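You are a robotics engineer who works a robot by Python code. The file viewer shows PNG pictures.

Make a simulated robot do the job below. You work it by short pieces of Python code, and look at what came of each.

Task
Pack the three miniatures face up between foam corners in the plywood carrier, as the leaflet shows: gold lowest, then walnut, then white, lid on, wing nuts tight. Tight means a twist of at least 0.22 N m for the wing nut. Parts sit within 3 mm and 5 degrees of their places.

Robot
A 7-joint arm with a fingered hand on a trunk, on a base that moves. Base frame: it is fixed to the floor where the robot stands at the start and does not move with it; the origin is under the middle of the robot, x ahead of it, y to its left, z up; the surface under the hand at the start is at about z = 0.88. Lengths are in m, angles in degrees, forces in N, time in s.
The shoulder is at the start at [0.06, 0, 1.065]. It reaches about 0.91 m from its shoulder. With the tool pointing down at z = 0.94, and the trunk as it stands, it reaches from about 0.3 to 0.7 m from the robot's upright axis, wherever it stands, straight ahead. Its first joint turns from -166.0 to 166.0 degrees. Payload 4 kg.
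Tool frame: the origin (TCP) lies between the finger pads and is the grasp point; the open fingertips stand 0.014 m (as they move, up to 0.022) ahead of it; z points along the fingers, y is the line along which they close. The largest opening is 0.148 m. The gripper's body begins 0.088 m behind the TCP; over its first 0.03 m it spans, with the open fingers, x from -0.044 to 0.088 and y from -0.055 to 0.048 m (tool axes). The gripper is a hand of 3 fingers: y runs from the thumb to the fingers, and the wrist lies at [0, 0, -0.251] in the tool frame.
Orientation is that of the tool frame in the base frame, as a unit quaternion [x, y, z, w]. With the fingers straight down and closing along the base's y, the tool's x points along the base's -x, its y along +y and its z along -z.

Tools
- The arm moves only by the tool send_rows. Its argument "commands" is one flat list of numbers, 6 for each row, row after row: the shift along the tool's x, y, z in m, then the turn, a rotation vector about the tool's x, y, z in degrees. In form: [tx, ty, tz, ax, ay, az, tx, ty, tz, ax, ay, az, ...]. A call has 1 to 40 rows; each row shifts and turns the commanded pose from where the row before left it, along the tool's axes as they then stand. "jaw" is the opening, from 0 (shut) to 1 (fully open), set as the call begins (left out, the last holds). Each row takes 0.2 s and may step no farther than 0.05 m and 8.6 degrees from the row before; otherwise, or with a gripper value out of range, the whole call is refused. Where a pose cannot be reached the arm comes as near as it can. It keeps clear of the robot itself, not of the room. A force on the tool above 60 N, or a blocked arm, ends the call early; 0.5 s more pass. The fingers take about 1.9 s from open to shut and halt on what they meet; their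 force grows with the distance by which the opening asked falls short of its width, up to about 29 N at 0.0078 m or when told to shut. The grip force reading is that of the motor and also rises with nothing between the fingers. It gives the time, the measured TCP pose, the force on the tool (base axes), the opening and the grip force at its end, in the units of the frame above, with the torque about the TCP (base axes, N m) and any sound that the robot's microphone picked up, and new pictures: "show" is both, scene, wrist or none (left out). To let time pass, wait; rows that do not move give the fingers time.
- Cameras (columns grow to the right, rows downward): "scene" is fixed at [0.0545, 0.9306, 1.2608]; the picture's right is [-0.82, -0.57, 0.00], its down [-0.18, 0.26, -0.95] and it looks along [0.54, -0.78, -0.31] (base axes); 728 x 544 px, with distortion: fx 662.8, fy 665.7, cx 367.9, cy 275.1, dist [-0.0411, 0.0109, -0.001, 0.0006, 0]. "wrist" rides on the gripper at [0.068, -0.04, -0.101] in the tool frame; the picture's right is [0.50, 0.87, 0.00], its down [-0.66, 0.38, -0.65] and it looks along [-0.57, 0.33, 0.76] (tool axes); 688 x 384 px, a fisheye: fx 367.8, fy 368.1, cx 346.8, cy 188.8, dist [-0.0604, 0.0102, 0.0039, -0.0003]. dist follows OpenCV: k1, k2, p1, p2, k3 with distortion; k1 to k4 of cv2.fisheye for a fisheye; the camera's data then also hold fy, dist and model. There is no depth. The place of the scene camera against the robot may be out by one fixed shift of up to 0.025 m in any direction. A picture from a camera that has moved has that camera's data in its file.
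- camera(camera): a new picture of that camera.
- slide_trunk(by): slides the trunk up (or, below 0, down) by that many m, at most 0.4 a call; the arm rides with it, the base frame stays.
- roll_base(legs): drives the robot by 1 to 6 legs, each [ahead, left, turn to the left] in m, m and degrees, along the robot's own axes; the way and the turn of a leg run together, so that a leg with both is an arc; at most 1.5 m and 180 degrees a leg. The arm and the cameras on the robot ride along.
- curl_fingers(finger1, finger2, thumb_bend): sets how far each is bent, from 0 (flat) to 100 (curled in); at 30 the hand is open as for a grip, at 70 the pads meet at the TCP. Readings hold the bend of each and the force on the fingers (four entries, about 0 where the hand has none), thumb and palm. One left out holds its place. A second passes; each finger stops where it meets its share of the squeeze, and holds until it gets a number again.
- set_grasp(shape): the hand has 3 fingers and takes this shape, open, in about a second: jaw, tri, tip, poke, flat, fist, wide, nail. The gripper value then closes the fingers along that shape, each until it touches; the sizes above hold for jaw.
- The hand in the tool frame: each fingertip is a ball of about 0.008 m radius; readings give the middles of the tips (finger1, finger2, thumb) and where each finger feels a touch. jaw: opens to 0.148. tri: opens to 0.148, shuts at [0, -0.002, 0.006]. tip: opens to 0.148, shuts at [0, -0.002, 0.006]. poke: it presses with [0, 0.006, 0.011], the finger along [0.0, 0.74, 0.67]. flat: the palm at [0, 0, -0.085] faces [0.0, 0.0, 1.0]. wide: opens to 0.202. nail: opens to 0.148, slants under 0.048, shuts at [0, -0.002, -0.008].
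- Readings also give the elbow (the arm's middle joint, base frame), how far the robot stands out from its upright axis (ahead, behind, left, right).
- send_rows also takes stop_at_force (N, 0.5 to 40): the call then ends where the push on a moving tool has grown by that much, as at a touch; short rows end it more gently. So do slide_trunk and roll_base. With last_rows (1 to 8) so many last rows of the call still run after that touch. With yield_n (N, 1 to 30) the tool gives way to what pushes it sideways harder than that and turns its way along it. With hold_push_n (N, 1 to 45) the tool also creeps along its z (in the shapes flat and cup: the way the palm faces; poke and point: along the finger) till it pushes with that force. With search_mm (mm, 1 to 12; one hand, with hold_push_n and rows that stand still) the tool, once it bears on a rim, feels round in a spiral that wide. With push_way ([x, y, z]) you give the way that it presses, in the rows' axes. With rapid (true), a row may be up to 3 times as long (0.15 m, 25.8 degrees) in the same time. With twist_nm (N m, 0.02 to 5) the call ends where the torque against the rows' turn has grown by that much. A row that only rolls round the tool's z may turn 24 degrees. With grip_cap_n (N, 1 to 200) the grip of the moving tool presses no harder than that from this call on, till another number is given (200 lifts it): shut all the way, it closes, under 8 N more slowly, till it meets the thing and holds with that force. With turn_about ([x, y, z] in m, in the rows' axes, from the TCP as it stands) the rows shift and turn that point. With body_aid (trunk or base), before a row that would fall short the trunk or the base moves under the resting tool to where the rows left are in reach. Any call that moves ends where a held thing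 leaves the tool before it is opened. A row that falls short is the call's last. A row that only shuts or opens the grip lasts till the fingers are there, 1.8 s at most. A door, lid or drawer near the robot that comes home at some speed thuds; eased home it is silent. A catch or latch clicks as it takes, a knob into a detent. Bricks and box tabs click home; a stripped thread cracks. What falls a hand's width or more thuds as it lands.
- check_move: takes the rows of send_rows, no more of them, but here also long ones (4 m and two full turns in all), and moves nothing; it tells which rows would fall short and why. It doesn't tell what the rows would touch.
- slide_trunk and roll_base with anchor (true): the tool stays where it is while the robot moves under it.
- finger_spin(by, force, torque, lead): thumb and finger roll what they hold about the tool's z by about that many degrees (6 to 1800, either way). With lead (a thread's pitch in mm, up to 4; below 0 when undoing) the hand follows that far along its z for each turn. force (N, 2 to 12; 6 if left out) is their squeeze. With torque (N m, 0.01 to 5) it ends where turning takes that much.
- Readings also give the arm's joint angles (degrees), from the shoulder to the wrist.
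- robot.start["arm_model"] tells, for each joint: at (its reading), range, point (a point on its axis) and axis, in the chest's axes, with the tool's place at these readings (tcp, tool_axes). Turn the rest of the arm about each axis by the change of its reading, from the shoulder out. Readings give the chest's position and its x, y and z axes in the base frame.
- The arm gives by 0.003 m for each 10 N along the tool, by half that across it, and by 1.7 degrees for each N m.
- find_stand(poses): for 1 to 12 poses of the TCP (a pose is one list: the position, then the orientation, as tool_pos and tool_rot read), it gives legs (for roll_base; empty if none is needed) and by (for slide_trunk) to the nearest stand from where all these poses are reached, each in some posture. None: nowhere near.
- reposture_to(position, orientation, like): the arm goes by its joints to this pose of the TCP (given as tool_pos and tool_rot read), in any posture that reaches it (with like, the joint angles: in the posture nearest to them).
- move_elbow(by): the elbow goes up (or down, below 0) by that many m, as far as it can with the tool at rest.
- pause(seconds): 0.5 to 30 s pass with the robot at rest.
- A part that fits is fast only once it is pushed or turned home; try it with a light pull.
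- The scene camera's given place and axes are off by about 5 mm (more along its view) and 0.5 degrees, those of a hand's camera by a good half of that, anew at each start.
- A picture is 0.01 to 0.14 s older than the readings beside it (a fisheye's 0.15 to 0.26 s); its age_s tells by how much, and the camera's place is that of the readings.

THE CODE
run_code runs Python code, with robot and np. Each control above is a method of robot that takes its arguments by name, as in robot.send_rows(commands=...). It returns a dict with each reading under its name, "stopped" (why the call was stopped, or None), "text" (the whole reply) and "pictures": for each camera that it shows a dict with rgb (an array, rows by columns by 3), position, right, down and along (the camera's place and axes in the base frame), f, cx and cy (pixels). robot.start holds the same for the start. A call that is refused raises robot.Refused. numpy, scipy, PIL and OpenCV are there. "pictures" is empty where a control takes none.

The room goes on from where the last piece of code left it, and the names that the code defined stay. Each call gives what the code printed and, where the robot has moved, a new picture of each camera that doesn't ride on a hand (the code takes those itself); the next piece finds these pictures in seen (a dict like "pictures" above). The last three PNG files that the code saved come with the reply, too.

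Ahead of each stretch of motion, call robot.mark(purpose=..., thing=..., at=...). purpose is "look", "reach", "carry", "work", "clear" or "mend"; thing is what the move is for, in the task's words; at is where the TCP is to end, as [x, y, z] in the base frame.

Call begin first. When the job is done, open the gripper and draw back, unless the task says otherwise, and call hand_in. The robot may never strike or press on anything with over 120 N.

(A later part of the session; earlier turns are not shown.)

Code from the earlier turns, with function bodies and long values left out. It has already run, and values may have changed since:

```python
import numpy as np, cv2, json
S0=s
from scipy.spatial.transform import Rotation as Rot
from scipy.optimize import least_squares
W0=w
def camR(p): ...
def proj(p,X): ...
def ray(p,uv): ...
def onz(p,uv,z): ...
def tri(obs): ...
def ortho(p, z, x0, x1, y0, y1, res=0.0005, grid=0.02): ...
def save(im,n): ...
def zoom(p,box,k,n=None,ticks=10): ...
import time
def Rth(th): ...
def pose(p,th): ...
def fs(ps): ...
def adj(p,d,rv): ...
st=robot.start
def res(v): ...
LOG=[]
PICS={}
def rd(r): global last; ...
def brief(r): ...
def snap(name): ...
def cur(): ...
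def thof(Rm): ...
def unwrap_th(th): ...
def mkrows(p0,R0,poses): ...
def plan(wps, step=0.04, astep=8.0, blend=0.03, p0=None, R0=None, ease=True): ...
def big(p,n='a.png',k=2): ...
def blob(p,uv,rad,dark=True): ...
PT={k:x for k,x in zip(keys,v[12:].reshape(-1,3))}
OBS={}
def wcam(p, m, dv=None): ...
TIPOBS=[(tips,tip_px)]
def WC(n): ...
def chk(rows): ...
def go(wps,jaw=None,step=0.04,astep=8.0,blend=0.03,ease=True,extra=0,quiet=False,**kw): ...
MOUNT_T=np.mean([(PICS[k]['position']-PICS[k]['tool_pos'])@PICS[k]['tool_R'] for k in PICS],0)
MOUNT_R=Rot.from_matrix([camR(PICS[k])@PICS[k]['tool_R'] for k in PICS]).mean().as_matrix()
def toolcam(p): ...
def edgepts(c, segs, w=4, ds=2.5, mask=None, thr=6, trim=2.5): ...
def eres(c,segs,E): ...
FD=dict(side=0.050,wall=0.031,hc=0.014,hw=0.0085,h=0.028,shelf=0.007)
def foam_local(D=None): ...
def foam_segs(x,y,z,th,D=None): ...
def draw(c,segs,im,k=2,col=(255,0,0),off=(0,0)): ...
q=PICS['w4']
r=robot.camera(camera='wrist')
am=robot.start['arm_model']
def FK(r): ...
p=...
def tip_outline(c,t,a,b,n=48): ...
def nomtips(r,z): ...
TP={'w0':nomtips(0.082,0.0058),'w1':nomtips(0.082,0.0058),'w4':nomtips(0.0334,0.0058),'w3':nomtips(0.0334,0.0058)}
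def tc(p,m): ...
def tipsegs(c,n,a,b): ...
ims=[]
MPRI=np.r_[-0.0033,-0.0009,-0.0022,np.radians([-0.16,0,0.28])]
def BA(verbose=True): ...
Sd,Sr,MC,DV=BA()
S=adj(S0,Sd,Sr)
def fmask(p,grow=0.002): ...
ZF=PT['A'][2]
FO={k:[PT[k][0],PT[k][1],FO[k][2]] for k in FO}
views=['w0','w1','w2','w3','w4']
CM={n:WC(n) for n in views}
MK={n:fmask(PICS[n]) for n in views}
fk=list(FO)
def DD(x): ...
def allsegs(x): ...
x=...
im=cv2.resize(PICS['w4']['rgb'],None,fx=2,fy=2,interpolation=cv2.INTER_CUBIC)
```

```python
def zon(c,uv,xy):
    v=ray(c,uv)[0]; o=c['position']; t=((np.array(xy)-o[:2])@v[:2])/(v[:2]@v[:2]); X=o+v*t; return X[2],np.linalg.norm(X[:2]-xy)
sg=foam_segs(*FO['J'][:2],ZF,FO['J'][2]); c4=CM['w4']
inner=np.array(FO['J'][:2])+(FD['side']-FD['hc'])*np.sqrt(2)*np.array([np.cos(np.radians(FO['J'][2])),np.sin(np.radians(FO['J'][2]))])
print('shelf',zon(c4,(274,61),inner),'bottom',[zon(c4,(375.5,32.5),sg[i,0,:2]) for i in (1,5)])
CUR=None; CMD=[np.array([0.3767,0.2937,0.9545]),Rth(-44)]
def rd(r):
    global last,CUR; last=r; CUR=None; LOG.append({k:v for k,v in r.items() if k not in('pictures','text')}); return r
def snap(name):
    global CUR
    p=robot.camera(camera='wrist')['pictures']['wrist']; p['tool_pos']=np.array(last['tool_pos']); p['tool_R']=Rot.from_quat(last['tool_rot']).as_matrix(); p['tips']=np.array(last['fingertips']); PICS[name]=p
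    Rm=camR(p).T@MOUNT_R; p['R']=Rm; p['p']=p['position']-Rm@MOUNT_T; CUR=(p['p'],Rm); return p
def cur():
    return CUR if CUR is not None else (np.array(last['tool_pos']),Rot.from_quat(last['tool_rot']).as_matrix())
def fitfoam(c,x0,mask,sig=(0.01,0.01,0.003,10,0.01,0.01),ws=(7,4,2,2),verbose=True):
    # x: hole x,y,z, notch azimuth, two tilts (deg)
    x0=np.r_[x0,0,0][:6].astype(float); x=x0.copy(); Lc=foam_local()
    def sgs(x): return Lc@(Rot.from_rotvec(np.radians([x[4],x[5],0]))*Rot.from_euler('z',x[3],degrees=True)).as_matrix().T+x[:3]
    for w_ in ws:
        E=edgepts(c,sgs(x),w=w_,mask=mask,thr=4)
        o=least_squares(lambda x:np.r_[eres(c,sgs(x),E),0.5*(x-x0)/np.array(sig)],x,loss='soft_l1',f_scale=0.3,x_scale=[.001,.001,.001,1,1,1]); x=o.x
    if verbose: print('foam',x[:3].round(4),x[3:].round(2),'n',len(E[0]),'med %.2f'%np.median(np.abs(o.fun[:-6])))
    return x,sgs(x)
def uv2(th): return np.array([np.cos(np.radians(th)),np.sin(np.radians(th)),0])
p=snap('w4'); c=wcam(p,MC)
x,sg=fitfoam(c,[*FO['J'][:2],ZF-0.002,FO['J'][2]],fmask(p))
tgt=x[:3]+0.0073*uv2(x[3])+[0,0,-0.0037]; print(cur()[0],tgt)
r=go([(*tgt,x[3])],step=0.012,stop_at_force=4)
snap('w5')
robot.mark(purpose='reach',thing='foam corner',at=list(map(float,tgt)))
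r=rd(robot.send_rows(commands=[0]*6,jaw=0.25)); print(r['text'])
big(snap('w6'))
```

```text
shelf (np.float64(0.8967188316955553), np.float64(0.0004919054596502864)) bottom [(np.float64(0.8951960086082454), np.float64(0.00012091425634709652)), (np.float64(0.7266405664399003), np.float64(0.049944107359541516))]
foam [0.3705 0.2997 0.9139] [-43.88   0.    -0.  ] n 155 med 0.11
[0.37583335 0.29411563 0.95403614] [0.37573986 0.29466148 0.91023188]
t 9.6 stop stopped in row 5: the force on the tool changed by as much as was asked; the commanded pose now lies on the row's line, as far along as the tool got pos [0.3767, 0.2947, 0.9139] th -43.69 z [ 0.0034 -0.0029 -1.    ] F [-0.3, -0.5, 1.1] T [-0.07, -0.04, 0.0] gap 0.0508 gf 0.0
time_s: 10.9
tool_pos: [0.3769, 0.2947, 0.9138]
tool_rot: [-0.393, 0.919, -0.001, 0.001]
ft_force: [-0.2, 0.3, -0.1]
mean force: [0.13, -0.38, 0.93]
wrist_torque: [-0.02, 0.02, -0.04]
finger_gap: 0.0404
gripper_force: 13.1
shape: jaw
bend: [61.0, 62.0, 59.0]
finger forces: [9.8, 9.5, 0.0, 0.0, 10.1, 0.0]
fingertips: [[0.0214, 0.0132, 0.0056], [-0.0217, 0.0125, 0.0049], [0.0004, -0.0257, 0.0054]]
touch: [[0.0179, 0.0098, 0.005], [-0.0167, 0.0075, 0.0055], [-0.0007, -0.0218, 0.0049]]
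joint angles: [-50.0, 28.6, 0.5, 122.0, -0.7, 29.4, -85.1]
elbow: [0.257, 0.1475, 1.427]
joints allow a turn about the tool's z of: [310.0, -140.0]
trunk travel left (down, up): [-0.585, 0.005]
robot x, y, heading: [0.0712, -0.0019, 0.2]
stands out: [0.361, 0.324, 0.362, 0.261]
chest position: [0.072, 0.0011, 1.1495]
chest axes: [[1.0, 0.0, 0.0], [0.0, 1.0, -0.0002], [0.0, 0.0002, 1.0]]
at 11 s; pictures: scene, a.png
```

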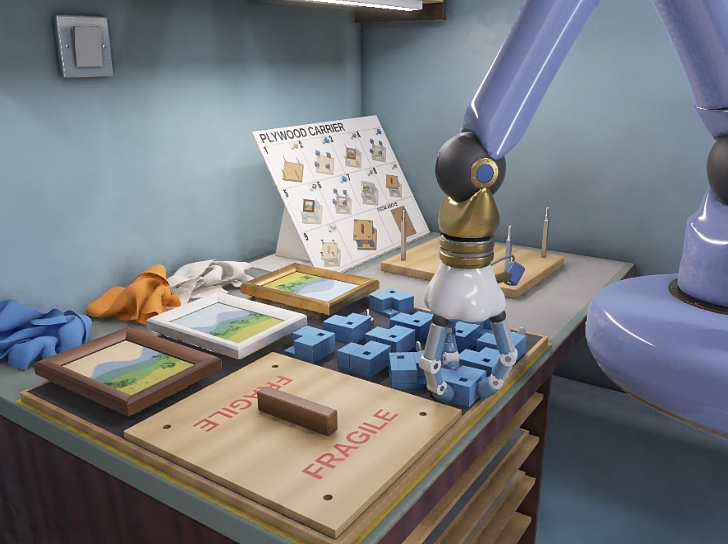

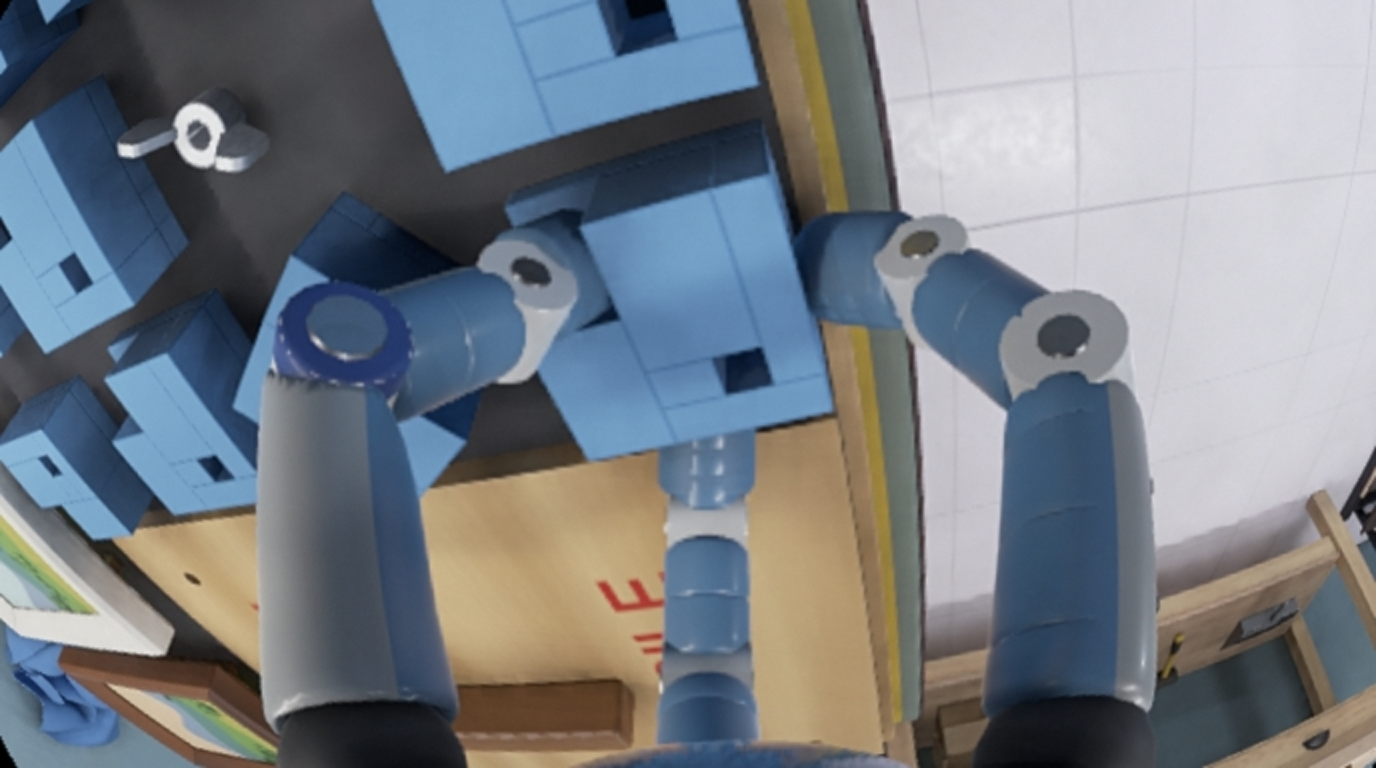

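```python
def inhand(p,guess=None,sig=(0.01,0.01,0.004,10,3,3),ws=(10,6,3,2,2),th=-90,verbose=True):
    # fit in a frame that is the tool frame turned upright (x=-xt, y=yt, z=-zt)
    Fm=np.diag([-1.,1,-1]); c=toolcam(p); c=dict(c); c['position']=Fm@c['position']
    for k in('right','down','along'): c[k]=Fm@c[k]
    g=guess if guess is not None else [*( -0.0073*uv2(th)[:2]),0.001,th]
    x,sg=fitfoam(c,g,fmask(p),sig=sig,ws=ws,verbose=verbose); return x,sg,c
ims=[]
for n in('w5','w6'):
    x,sg,c=inhand(PICS[n]); im=cv2.resize(c['rgb'],None,fx=2,fy=2,interpolation=cv2.INTER_CUBIC); draw(c,sg,im); ims.append(im[:600]); print(PICS[n]['p'],PICS[n]['tips'])
save(np.vstack(ims),'a.png')
zoom(seen['scene'],(400,310,540,420),8,'b.png')
print(LOG[-2])
```

```text
foam [-0.0012  0.006   0.003 ] [-90.03   0.16   0.  ] n 192 med 0.13
[0.37605404 0.29593564 0.91277982] [[ 0.0294  0.0172  0.0059]
 [-0.0293  0.0157  0.006 ]
 [ 0.0005 -0.0332  0.0057]]
foam [-0.0015  0.0068  0.0047] [-88.46   0.67  -0.27] n 127 med 0.21
[0.37631481 0.29588652 0.91266516] [[ 0.0214  0.0132  0.0056]
 [-0.0217  0.0125  0.0049]
 [ 0.0004 -0.0257  0.0054]]
{'stopped': "stopped in row 5: the force on the tool changed by as much as was asked; the commanded pose now lies on the row's line, as far along as the tool got", 'time_s': 9.6, 'tool_pos': [0.3767, 0.2947, 0.9139], 'tool_rot': [-0.393, 0.919, -0.002, 0.001], 'ft_force': [-0.3, -0.5, 1.1], 'wrist_torque': [-0.07, -0.04, 0.0], 'finger_gap': 0.0508, 'gripper_force': 0.0, 'shape': 'jaw', 'bend': [56.0, 56.0, 56.0], 'finger forces': [0.0, 0.1, 0.0, 0.0, 1.4, 0.0], 'fingertips': [[0.0294, 0.0172, 0.0059], [-0.0293, 0.0157, 0.006], [0.0005, -0.0332, 0.0057]], 'touch': [None, None, [-0.0006, -0.0359, 0.0155]], 'joint angles': [-50.2, 28.6, 0.4, 122.0, -0.8,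 29.4, -84.9], 'elbow': [0.2571, 0.1487, 1.4281], "joints allow a turn about the tool's z of": [310.0, -140.0], 'trunk travel left (down, up)': [-0.585, 0.005], 'robot x, y, heading': [0.0712, -0.0019, 0.2], 'stands out': [0.363, 0.324, 0.367, 0.261], 'chest position': [0.0719, 0.001, 1.1495], 'chest axes': [[1.0, 0.0, 0.0], [0.0, 1.0, -0.0001], [0.0, 0.0001, 1.0]], 'stopped in row 5': "the force on the tool changed by as much as was asked; the commanded pose now lies on the row's line, as far along as the tool got"}
at 11 s; pictures: a.png, b.png
```

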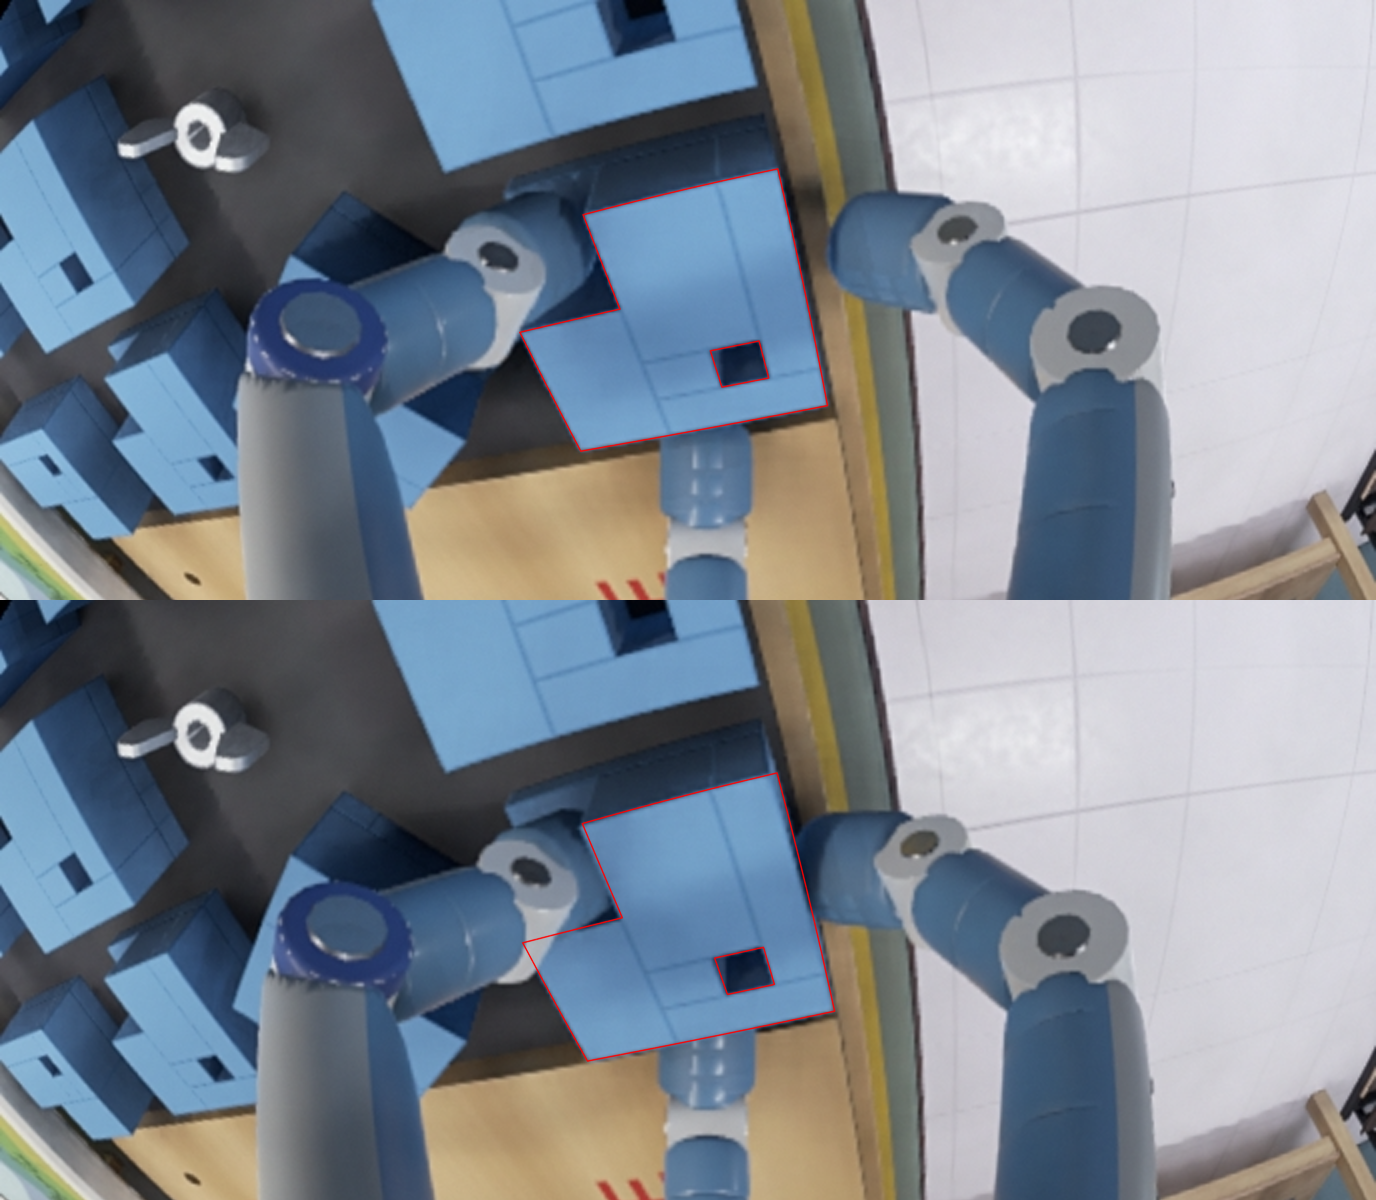

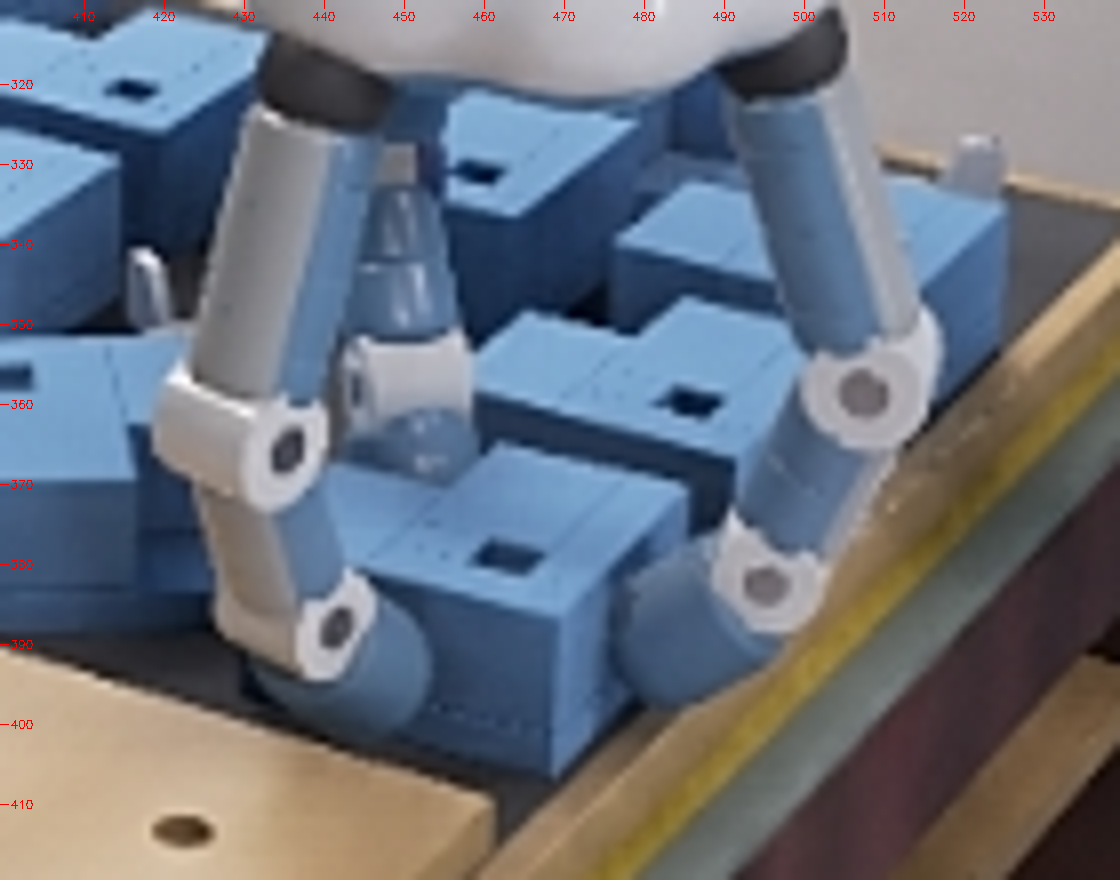

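```python
robot.mark(purpose='carry',thing='foam corner',at=[0.705,-0.121,0.924])
p,_=cur()
r=go([(p[0],p[1],0.99,-44),(0.47,0.10,1.08,-90),(0.55,-0.11,1.08,-135)],blend=0.05); big(snap('w7'),'a.png'); inhand(PICS['w7'],[-0.0015,0.0068,0.0047,-88.5])
r=go([(0.66,-0.12,1.07,-135)]); big(snap('w8'),'b.png'); x,_,_=inhand(PICS['w8'],[-0.0015,0.0068,0.0047,-88.5]); print(r['joint angles'],r['finger forces'])
```

```text
t 14.4 stop None pos [0.5516, -0.1123, 1.0821] th -135.18 z [ 1.8e-03 -8.0e-04 -1.0e+00] F [0.5, 0.1, -0.1] T [-0.01, 0.02, 0.0] gap 0.0405 gf 11.9
foam [-0.0006  0.007   0.0041] [-8.88e+01 -4.00e-01 -8.00e-02] n 124 med 0.14
t 15.6 stop None pos [0.6604, -0.1177, 1.068] th -134.92 z [ 0.  0. -1.] F [0.7, -0.1, 0.3] T [0.01, 0.0, 0.02] gap 0.0406 gf 12.1
foam [-0.0004  0.0065  0.0045] [-89.33  -0.44   0.63] n 117 med 0.23
[-4.5, 38.0, -27.7, 75.8, 17.6, 70.4, -69.1] [7.4, 8.5, 0.1, 0.0, 11.8, 0.1]
at 16 s; pictures: scene, a.png, b.png
```

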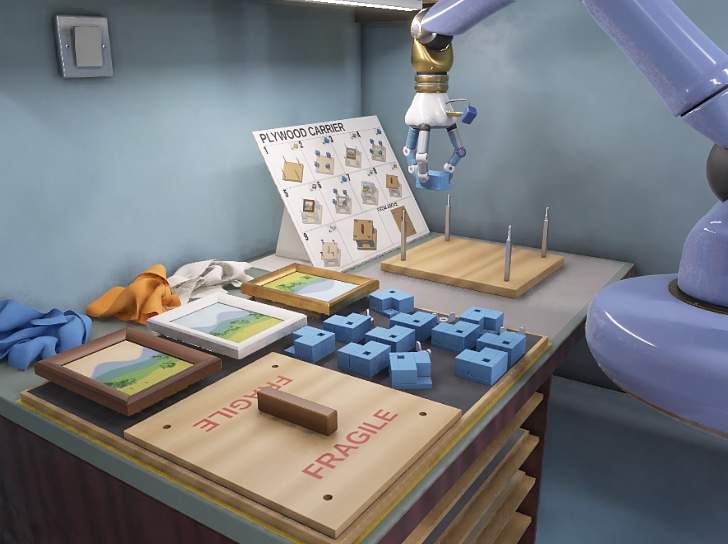

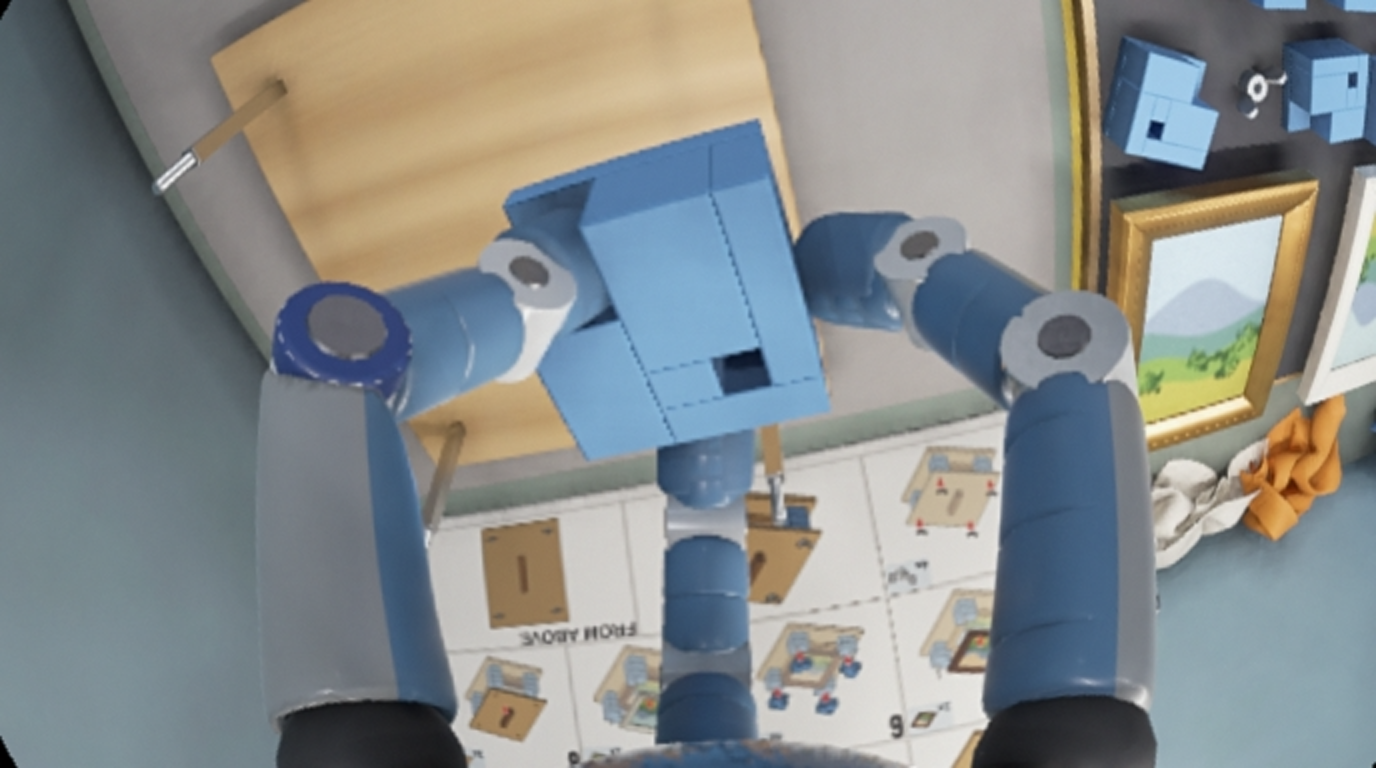

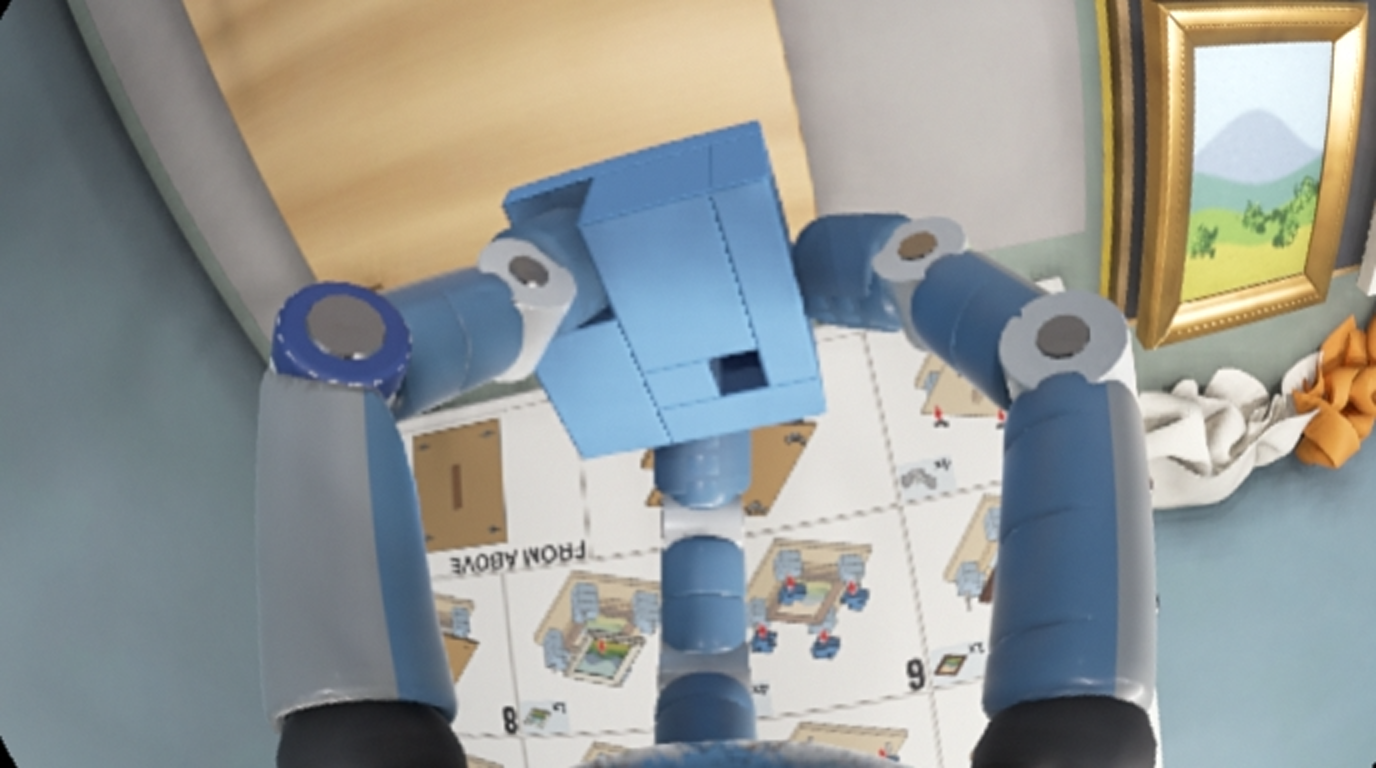

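```python
def hull_mask(c,X,grow=3):
    m=np.zeros(c['rgb'].shape[:2],np.uint8); u=proj(c,X); cv2.fillConvexPoly(m,cv2.convexHull(u.round().astype(np.int32)),1)
    return cv2.dilate(m,np.ones((2*grow+1,2*grow+1),np.uint8))
def foam_box(sg,h=0.028):
    P=sg[:6,0]; P=np.vstack([P,P[1]+P[5]-P[0]]); P=np.vstack([P,(sg[:6,0]+sg[:6,1])/2]); return np.vstack([P,P-[0,0,h]])
for n in('w7','w8'):
    x,sg,c=inhand(PICS[n],[-0.0005,0.0068,0.0043,-89],verbose=False); MK[n]=fmask(PICS[n])|hull_mask(c,foam_box(sg))
CA=dict(cx=0.6035,cy=-0.2025,yaw=0.5,a=0.107,b=0.087,ha=0.139,hb=0.118,z=0.8965,pw=0.0075,zs=0.977,zt=0.998,rr=0.0028)
def Rz(t): return Rot.from_euler('z',t,degrees=True).as_matrix()
SG={'FL':(1,1),'FR':(1,-1),'NL':(-1,1),'NR':(-1,-1)}
def post(k,C=None):
    C=C or CA; return np.array([C['cx'],C['cy'],0])+Rz(C['yaw'])@np.array([SG[k][0]*C['a'],SG[k][1]*C['b'],0])
def car_segs(c,C,zlo=None,board=True):
    Rm=Rz(C['yaw']); o=np.array([C['cx'],C['cy'],C['z']]); B=[o+Rm@np.array([i*C['ha'],j*C['hb'],0]) for i,j in((1,1),(1,-1),(-1,-1),(-1,1))]
    sg=[(B[i],B[(i+1)%4]) for i in range(4)] if board else []; ez=np.array([0,0,1.])
    for k in SG:
        P=post(k,C); d=P-c['position']; d[2]=0; D=np.linalg.norm(d); d/=D; l=np.cross(ez,d)
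        Q=np.array([P+Rm@np.array([i,j,0])*C['pw']/2 for i in(1,-1) for j in(1,-1)]); s=((Q-c['position'])@l)/((Q-c['position'])@d)
        z0=(C['z'] if zlo is None else zlo[k])+0.004
        for q in(Q[s.argmin()],Q[s.argmax()]): sg.append((q+ez*min(z0,C['zs']-0.0021),q+ez*(C['zs']-0.002)))
        for sn in(-1,1): sg.append((P+sn*l*C['rr']+ez*(C['zs']+0.003),P+sn*l*C['rr']+ez*(C['zt']-0.003)))
    return np.array(sg)
# frames: picture rectangle and outer top rectangle
print(tri([(S,(295.5,271.7)),(CM['w2'],(324.5,174.5))]))
ims=[]
for n in('w7','w8'):
    c=WC(n); im=cv2.resize(c['rgb'],None,fx=2,fy=2,interpolation=cv2.INTER_CUBIC); draw(c,car_segs(c,CA),im); ims.append(im[:600])
save(np.vstack(ims),'a.png')
zoom(PICS['w2'],(290,80,580,280),5,'b.png'); zoom(S0,(20,250,400,430),4,'c.png')
```

```text
(array([0.8088305 , 0.08593368, 0.9101388 ]), [array([0.7, 0.5]), array([-0. ,  0.9])])
at 16 s; pictures: a.png, b.png, c.png
```

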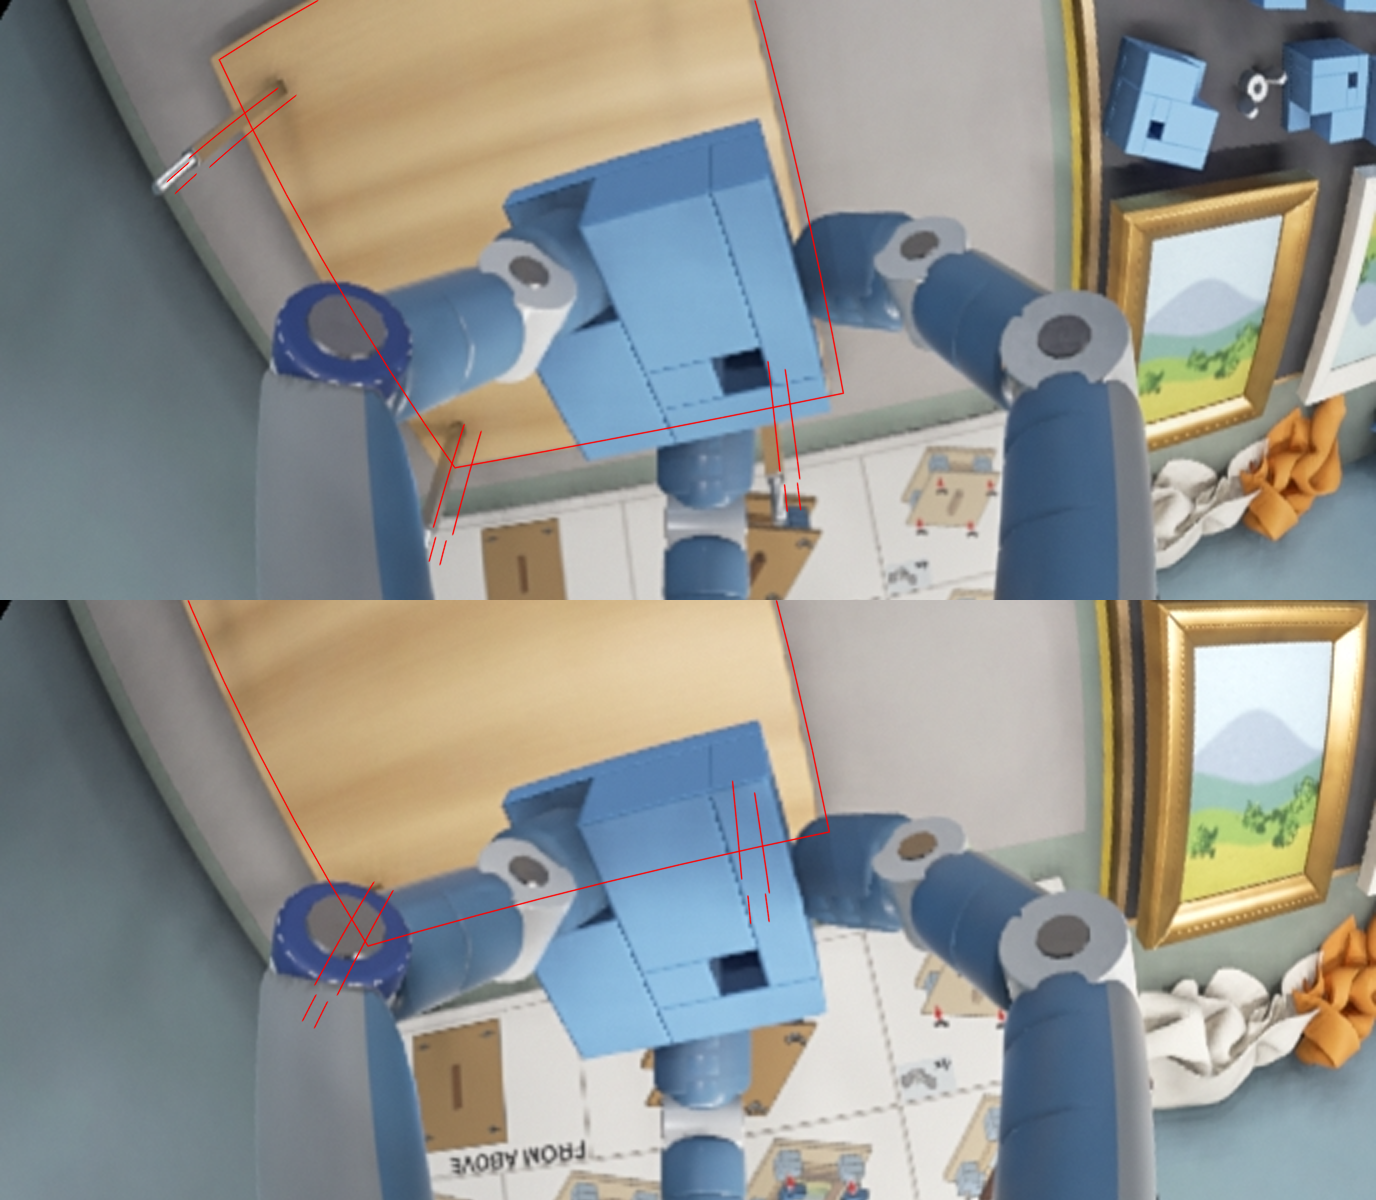

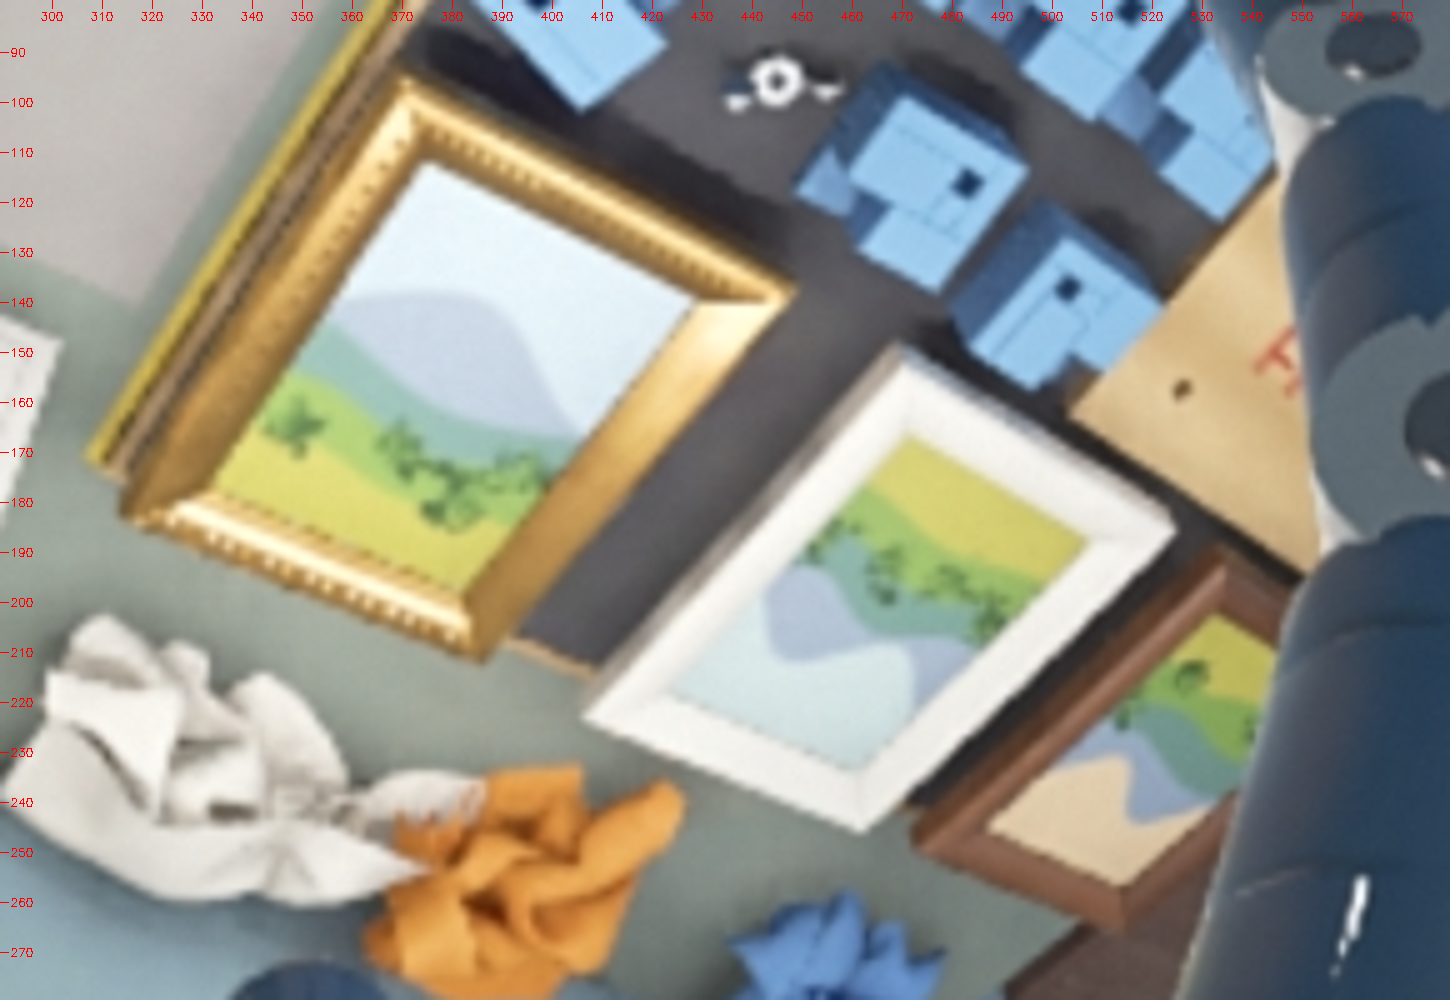

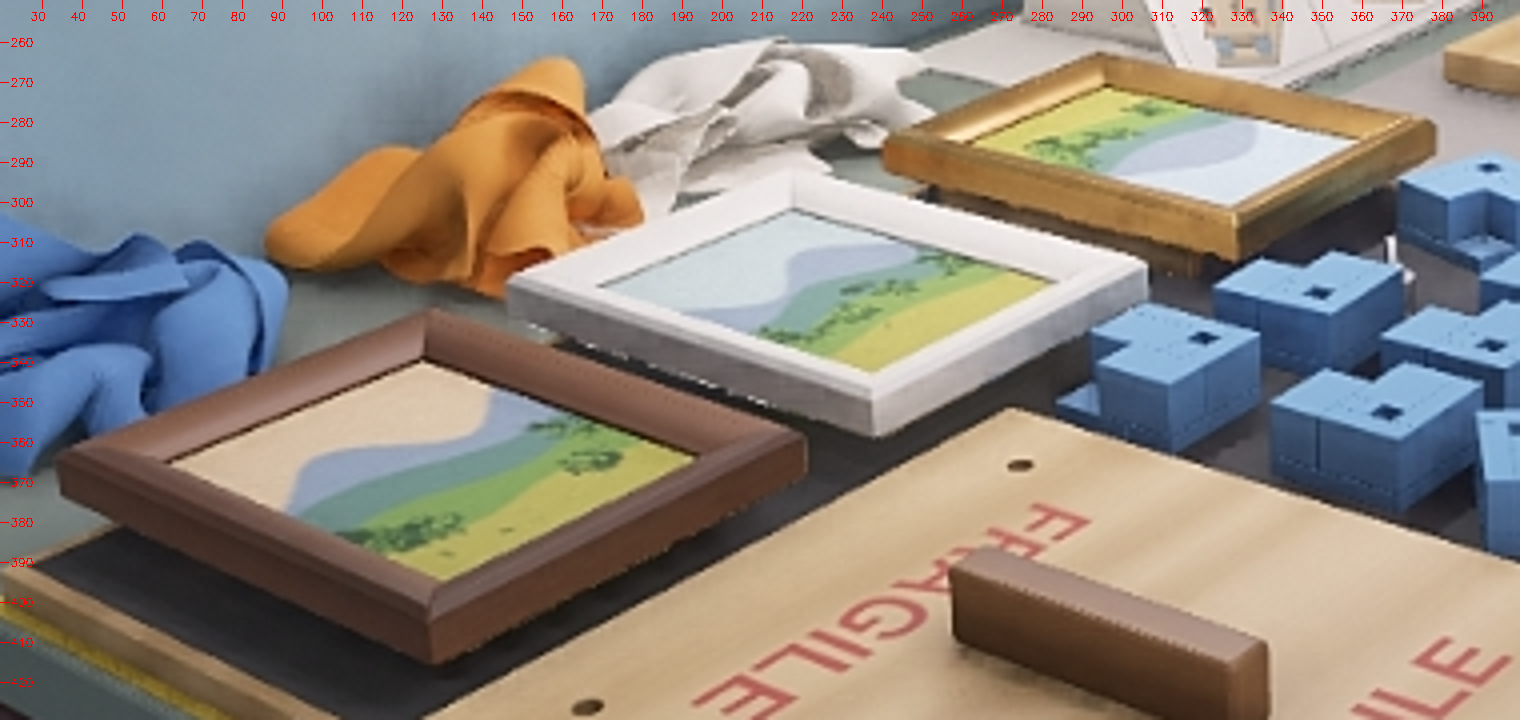

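```python
def h(u): return (np.array(u,float)+0.5)/2-0.5
add={('w7','FLt'):h((780,520)),('w7','NRt'):h((160,190)),('w7','bNR'):h((211,58)),('w7','FRb'):h((457,430)),('w7','NRb'):h((278,87)),
('w7','g1'):h((1153,238)),('w7','g2'):h((1282,214)),('w7','g3'):h((1247,399)),('w8','g1'):h((1195,43)),('w8','g2'):h((1332,41)),('w8','g3'):h((1311,275)),('w8','g4'):h((1180,302)),
('w2','g1'):(375.1,111.9),('w2','g2'):(428.9,139.1),('w2','g3'):(381.1,198.5),('w2','g4'):(332.1,176.9),('S','g4'):(295.5,270.75),('S','g1'):(359,285),('S','g3'):(262.5,285.25),
('S','NRt'):(547,206.8),('S','bNR'):(563.5,255.7),('S','FRb'):(446.7,239.4),('S','NRb'):(543,256.2),('w2','FLt'):h((423,204)),('w2','FRt'):h((202,101)),('w2','bFL'):h((490,192)),('w2','FRb'):h((266,56))}
for k,u in add.items(): OBS[k]=np.array(u,float)
OBS['w7','A']=blob(PICS['w7'],h((1155,129)),9); OBS['w7','H']=blob(PICS['w7'],h((1352,80)),7); print(OBS['w7','A'],OBS['w7','H'])
for k in {k for n,k in OBS}:
    if k not in PT: PT[k]=tri([((S if n=='S' else WC(n)),OBS[n,kk]) for n,kk in OBS if kk==k])[0]
def BA2(sp=0.0008,sr=0.0012,sf=1e-6,sm=0.0007,verbose=True):
    views=sorted({n for n,k in OBS if n!='S'}); ks=sorted({k for n,k in OBS}); nv=len(views)
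    grp=[[i for i,k in enumerate(ks) if k in g] for g in(list('ABCDEFGHIJKL'),('l1','l2','l3','l4'),('FLt','FRt','NLt','NRt'),('bFL','bNR','FRb','NRb'),('g1','g2','g3','g4'))]
    byv={n:([ks.index(k) for (m,k) in OBS if m==n],np.array([OBS[m,k] for (m,k) in OBS if m==n]),np.array([0.25 if k in list('ABCDEFGHIJKL') or k[0]=='l' else 0.8 for (m,k) in OBS if m==n])[:,None]) for n in views+['S']}
    def f(v):
        fs_=v[-4:]; v=v[:-4]
        X=v[12+6*nv:].reshape(-1,3); S=adj(S0,v[:3],v[3:6]); r=[]
        r.append(((proj(S,X[byv['S'][0]])-byv['S'][1])/byv['S'][2]).ravel())
        for i,n in enumerate(views):
            dv=v[12+6*i:18+6*i]; c=wcam(PICS[n],v[6:12],dv); c['f']*=1+fs_[0]; c['fy']*=1+fs_[1]; c['cx']+=fs_[2]*368; c['cy']+=fs_[3]*368
            r.append(((proj(c,X[byv[n][0]])-byv[n][1])/byv[n][2]).ravel()); r+= [dv[:3]/sp,dv[3:]/sr]
        for T,u in TIPOBS: r.append((proj(S,T)-u).ravel()/1.2)
        r+=[v[:3]/0.02,v[3:6]/np.radians(0.4),(v[6:9]-MPRI[:3])/sm,v[9:12]/np.radians(0.25),fs_/sf]
        for g,s in zip(grp,(0.0001,0.0001,0.0005,0.0005,0.0005)): r.append((X[g,2]-X[g,2].mean())/s)
        return np.concatenate(r)
    o=least_squares(f,np.r_[Sd,Sr,MPRI,np.zeros(6*nv),np.array([PT[k] for k in ks]).ravel(),np.zeros(4)],x_scale=0.001)
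    v=o.x
    print('cost',o.cost,len(o.fun),'intr',v[-4:].round(4)); print('S',v[:3].round(4),np.degrees(v[3:6]).round(2),'M',(v[6:9]*1e3).round(2),np.degrees(v[9:12]).round(2))
    for i,n in enumerate(views): print(n,(v[12+6*i:15+6*i]*1e3).round(2),np.degrees(v[15+6*i:18+6*i]).round(3))
    P_={k:v[12+6*nv+3*i:][:3].copy() for i,k in enumerate(ks)}
    print({k:P_[k].round(4).tolist() for k in('A','J','l1','l2','l3','FLt','FRt','NLt','NRt','FRb','NRb','g1')})
    return v,P_,views
BA2(); BA2(sp=0.003,sr=0.005); _=BA2(sf=0.01,sm=0.002)
```

```text
[577.35651629  64.63950317] [675.8913738   39.54286475]
cost 69.0645007223957 294 intr [-0. -0.  0.  0.]
S [0.0118 0.0029 0.0125] [ 0.17 -0.11 -0.19] M [-3.43 -1.51 -4.52] [-0.24  0.05  0.21]
w0 [ 0.55 -0.64  1.07] [ 0.009 -0.077 -0.01 ]
w1 [-0.44  0.08  0.55] [ 0.035 -0.011 -0.048]
w2 [ 0.12 -0.46 -0.05] [-0.018 -0.033 -0.006]
w3 [-0.26 -0.77 -1.57] [-0.058  0.043  0.017]
w4 [ 0.75 -0.73  1.67] [-0.016 -0.022 -0.046]
w7 [0.32 1.82 0.82] [ 0.072 -0.005  0.081]
w8 [-0.8   0.04 -0.71] [-0.035  0.055  0.021]
{'A': [0.6058, 0.0871, 0.9156], 'J': [0.3714, 0.2978, 0.9156], 'l1': [0.3867, 0.3655, 0.8984], 'l2': [0.6031, 0.3691, 0.8984], 'l3': [0.3827, 0.5422, 0.8984], 'FLt': [0.7116, -0.1185, 0.9977], 'FRt': [0.7083, -0.2914, 0.9979], 'NLt': [0.4968, -0.117, 0.9978], 'NRt': [0.495, -0.2919, 0.9978], 'FRb': [0.7124, -0.2984, 0.898], 'NRb': [0.4932, -0.2934, 0.898], 'g1': [0.6652, 0.0896, 0.9167]}
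cost 41.75177273578334 294 intr [ 0. -0.  0.  0.]
S [ 0.0176 -0.0079  0.0107] [ 0.15 -0.12 -0.23] M [-3.29 -1.12 -2.85] [-0.28  0.1   0.18]
w0 [ 0.27 -0.71  0.98] [ 0.012 -0.157 -0.004]
w1 [-1.99  0.1   0.75] [ 0.012 -0.111 -0.098]
w2 [-0.55 -0.55 -1.24] [ 0.001 -0.059  0.006]
w3 [ 0.82 -3.6  -0.57] [-0.035  0.102  0.035]
w4 [ 2.35 -4.    4.4 ] [-0.165  0.044 -0.1  ]
w7 [1.09 2.93 2.32] [0.046 0.221 0.193]
w8 [-1.55  2.46 -0.19] [-0.134  0.254  0.064]
{'A': [0.6049, 0.0858, 0.9185], 'J': [0.3731, 0.2945, 0.9185], 'l1': [0.3884, 0.3612, 0.9014], 'l2': [0.6023, 0.3645, 0.9014], 'l3': [0.3845, 0.5358, 0.9013], 'FLt': [0.7094, -0.1174, 0.9997], 'FRt': [0.7061, -0.2888, 0.9999], 'NLt': [0.4969, -0.116, 0.9998], 'NRt': [0.4961, -0.2897, 0.9997], 'FRb': [0.7102, -0.2951, 0.9011], 'NRb': [0.4939, -0.2909, 0.9011], 'g1': [0.6635, 0.0883, 0.9194]}
cost 58.12112221187507 294 intr [-0.0005 -0.0015  0.0048  0.002 ]
S [0.0138 0.0027 0.0134] [ 0.18 -0.1  -0.34] M [-3.46 -1.21 -5.86] [-0.19 -0.09  0.07]
w0 [ 0.69 -0.38  0.93] [ 0.02  -0.068 -0.005]
w1 [-0.31  0.21  0.45] [ 0.045  0.008 -0.06 ]
w2 [ 0.35 -0.18 -0.19] [-0.007 -0.024 -0.016]
w3 [-0.52 -0.41 -1.82] [-0.063  0.038  0.036]
w4 [ 0.75 -0.32  1.31] [-0.01  -0.031 -0.004]
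w7 [0.61 1.4  0.63] [ 0.067 -0.011  0.051]
w8 [-0.56 -0.31 -0.89] [-0.051  0.051  0.007]
{'A': [0.6053, 0.086, 0.9166], 'J': [0.3715, 0.2971, 0.9166], 'l1': [0.3871, 0.3647, 0.8993], 'l2': [0.6034, 0.3677, 0.8993], 'l3': [0.3836, 0.5412, 0.8993], 'FLt': [0.7107, -0.1198, 0.9986], 'FRt': [0.7068, -0.2932, 0.9988], 'NLt': [0.4958, -0.1179, 0.9987], 'NRt': [0.4934, -0.2926, 0.9987], 'FRb': [0.7108, -0.2998, 0.8989], 'NRb': [0.4915, -0.294, 0.8989], 'g1': [0.6647, 0.0884, 0.9178]}
at 16 s; pictures: none, as the robot has not moved
```

```python
v,P_,views=BA2(sp=0.0015,sr=0.002)
Sd,Sr,MC=v[:3].copy(),v[3:6].copy(),v[6:12].copy(); DV={n:v[12+6*i:18+6*i].copy() for i,n in enumerate(views)}; S=adj(S0,Sd,Sr); PT.update(P_)
ZF=PT['A'][2]; FO={k:[PT[k][0],PT[k][1],FO[k][2]] for k in FO}
cc=np.mean([PT[k+'t'] for k in SG],0); CA.update(cx=cc[0],cy=cc[1],yaw=-0.5,z=0.899,zt=0.999,zs=0.979)
ims=[]
for n,box in(('w7',(60,0,460,290)),('w0',(40,0,440,290)),('w2',(40,0,440,290)),('w1',(40,0,440,290))):
    c=WC(n); im=zoom(c,box,2,ticks=1000); draw(c,car_segs(c,CA),im,off=np.array(box[:2])); ims.append(im)
save(np.vstack([np.hstack(ims[:2]),np.hstack(ims[2:])]),'a.png')
im=zoom(S,(370,180,580,310),6); draw(S,car_segs(S,CA),im,k=6,off=np.array([370,180])); save(im,'b.png')
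```

```text
cost 54.19934222160991 294 intr [ 0. -0.  0.  0.]
S [ 0.014  -0.0015  0.0118] [ 0.17 -0.12 -0.19] M [-3.35 -1.34 -3.77] [-0.26  0.07  0.21]
w0 [ 0.52 -0.7   1.31] [ 0.007 -0.1   -0.006]
w1 [-0.98  0.08  0.81] [ 0.027 -0.042 -0.07 ]
w2 [-0.08 -0.49 -0.33] [-0.01  -0.04  -0.001]
w3 [ 0.19 -1.92 -1.12] [-0.045  0.058  0.023]
w4 [ 1.4  -2.14  2.86] [-0.049 -0.002 -0.076]
w7 [0.46 2.44 1.35] [0.063 0.03  0.122]
w8 [-1.31  0.9  -0.75] [-0.034  0.085  0.033]
{'A': [0.6055, 0.0866, 0.9169], 'J': [0.3722, 0.2965, 0.9169], 'l1': [0.3875, 0.3638, 0.8996], 'l2': [0.6028, 0.3673, 0.8996], 'l3': [0.3834, 0.5396, 0.8996], 'FLt': [0.7109, -0.118, 0.9986], 'FRt': [0.7077, -0.2904, 0.9988], 'NLt': [0.497, -0.1166, 0.9986], 'NRt': [0.4955, -0.2907, 0.9987], 'FRb': [0.7118, -0.2969, 0.8993], 'NRb': [0.4937, -0.2921, 0.8993], 'g1': [0.6646, 0.0891, 0.9178]}
at 16 s; pictures: a.png, b.png
```

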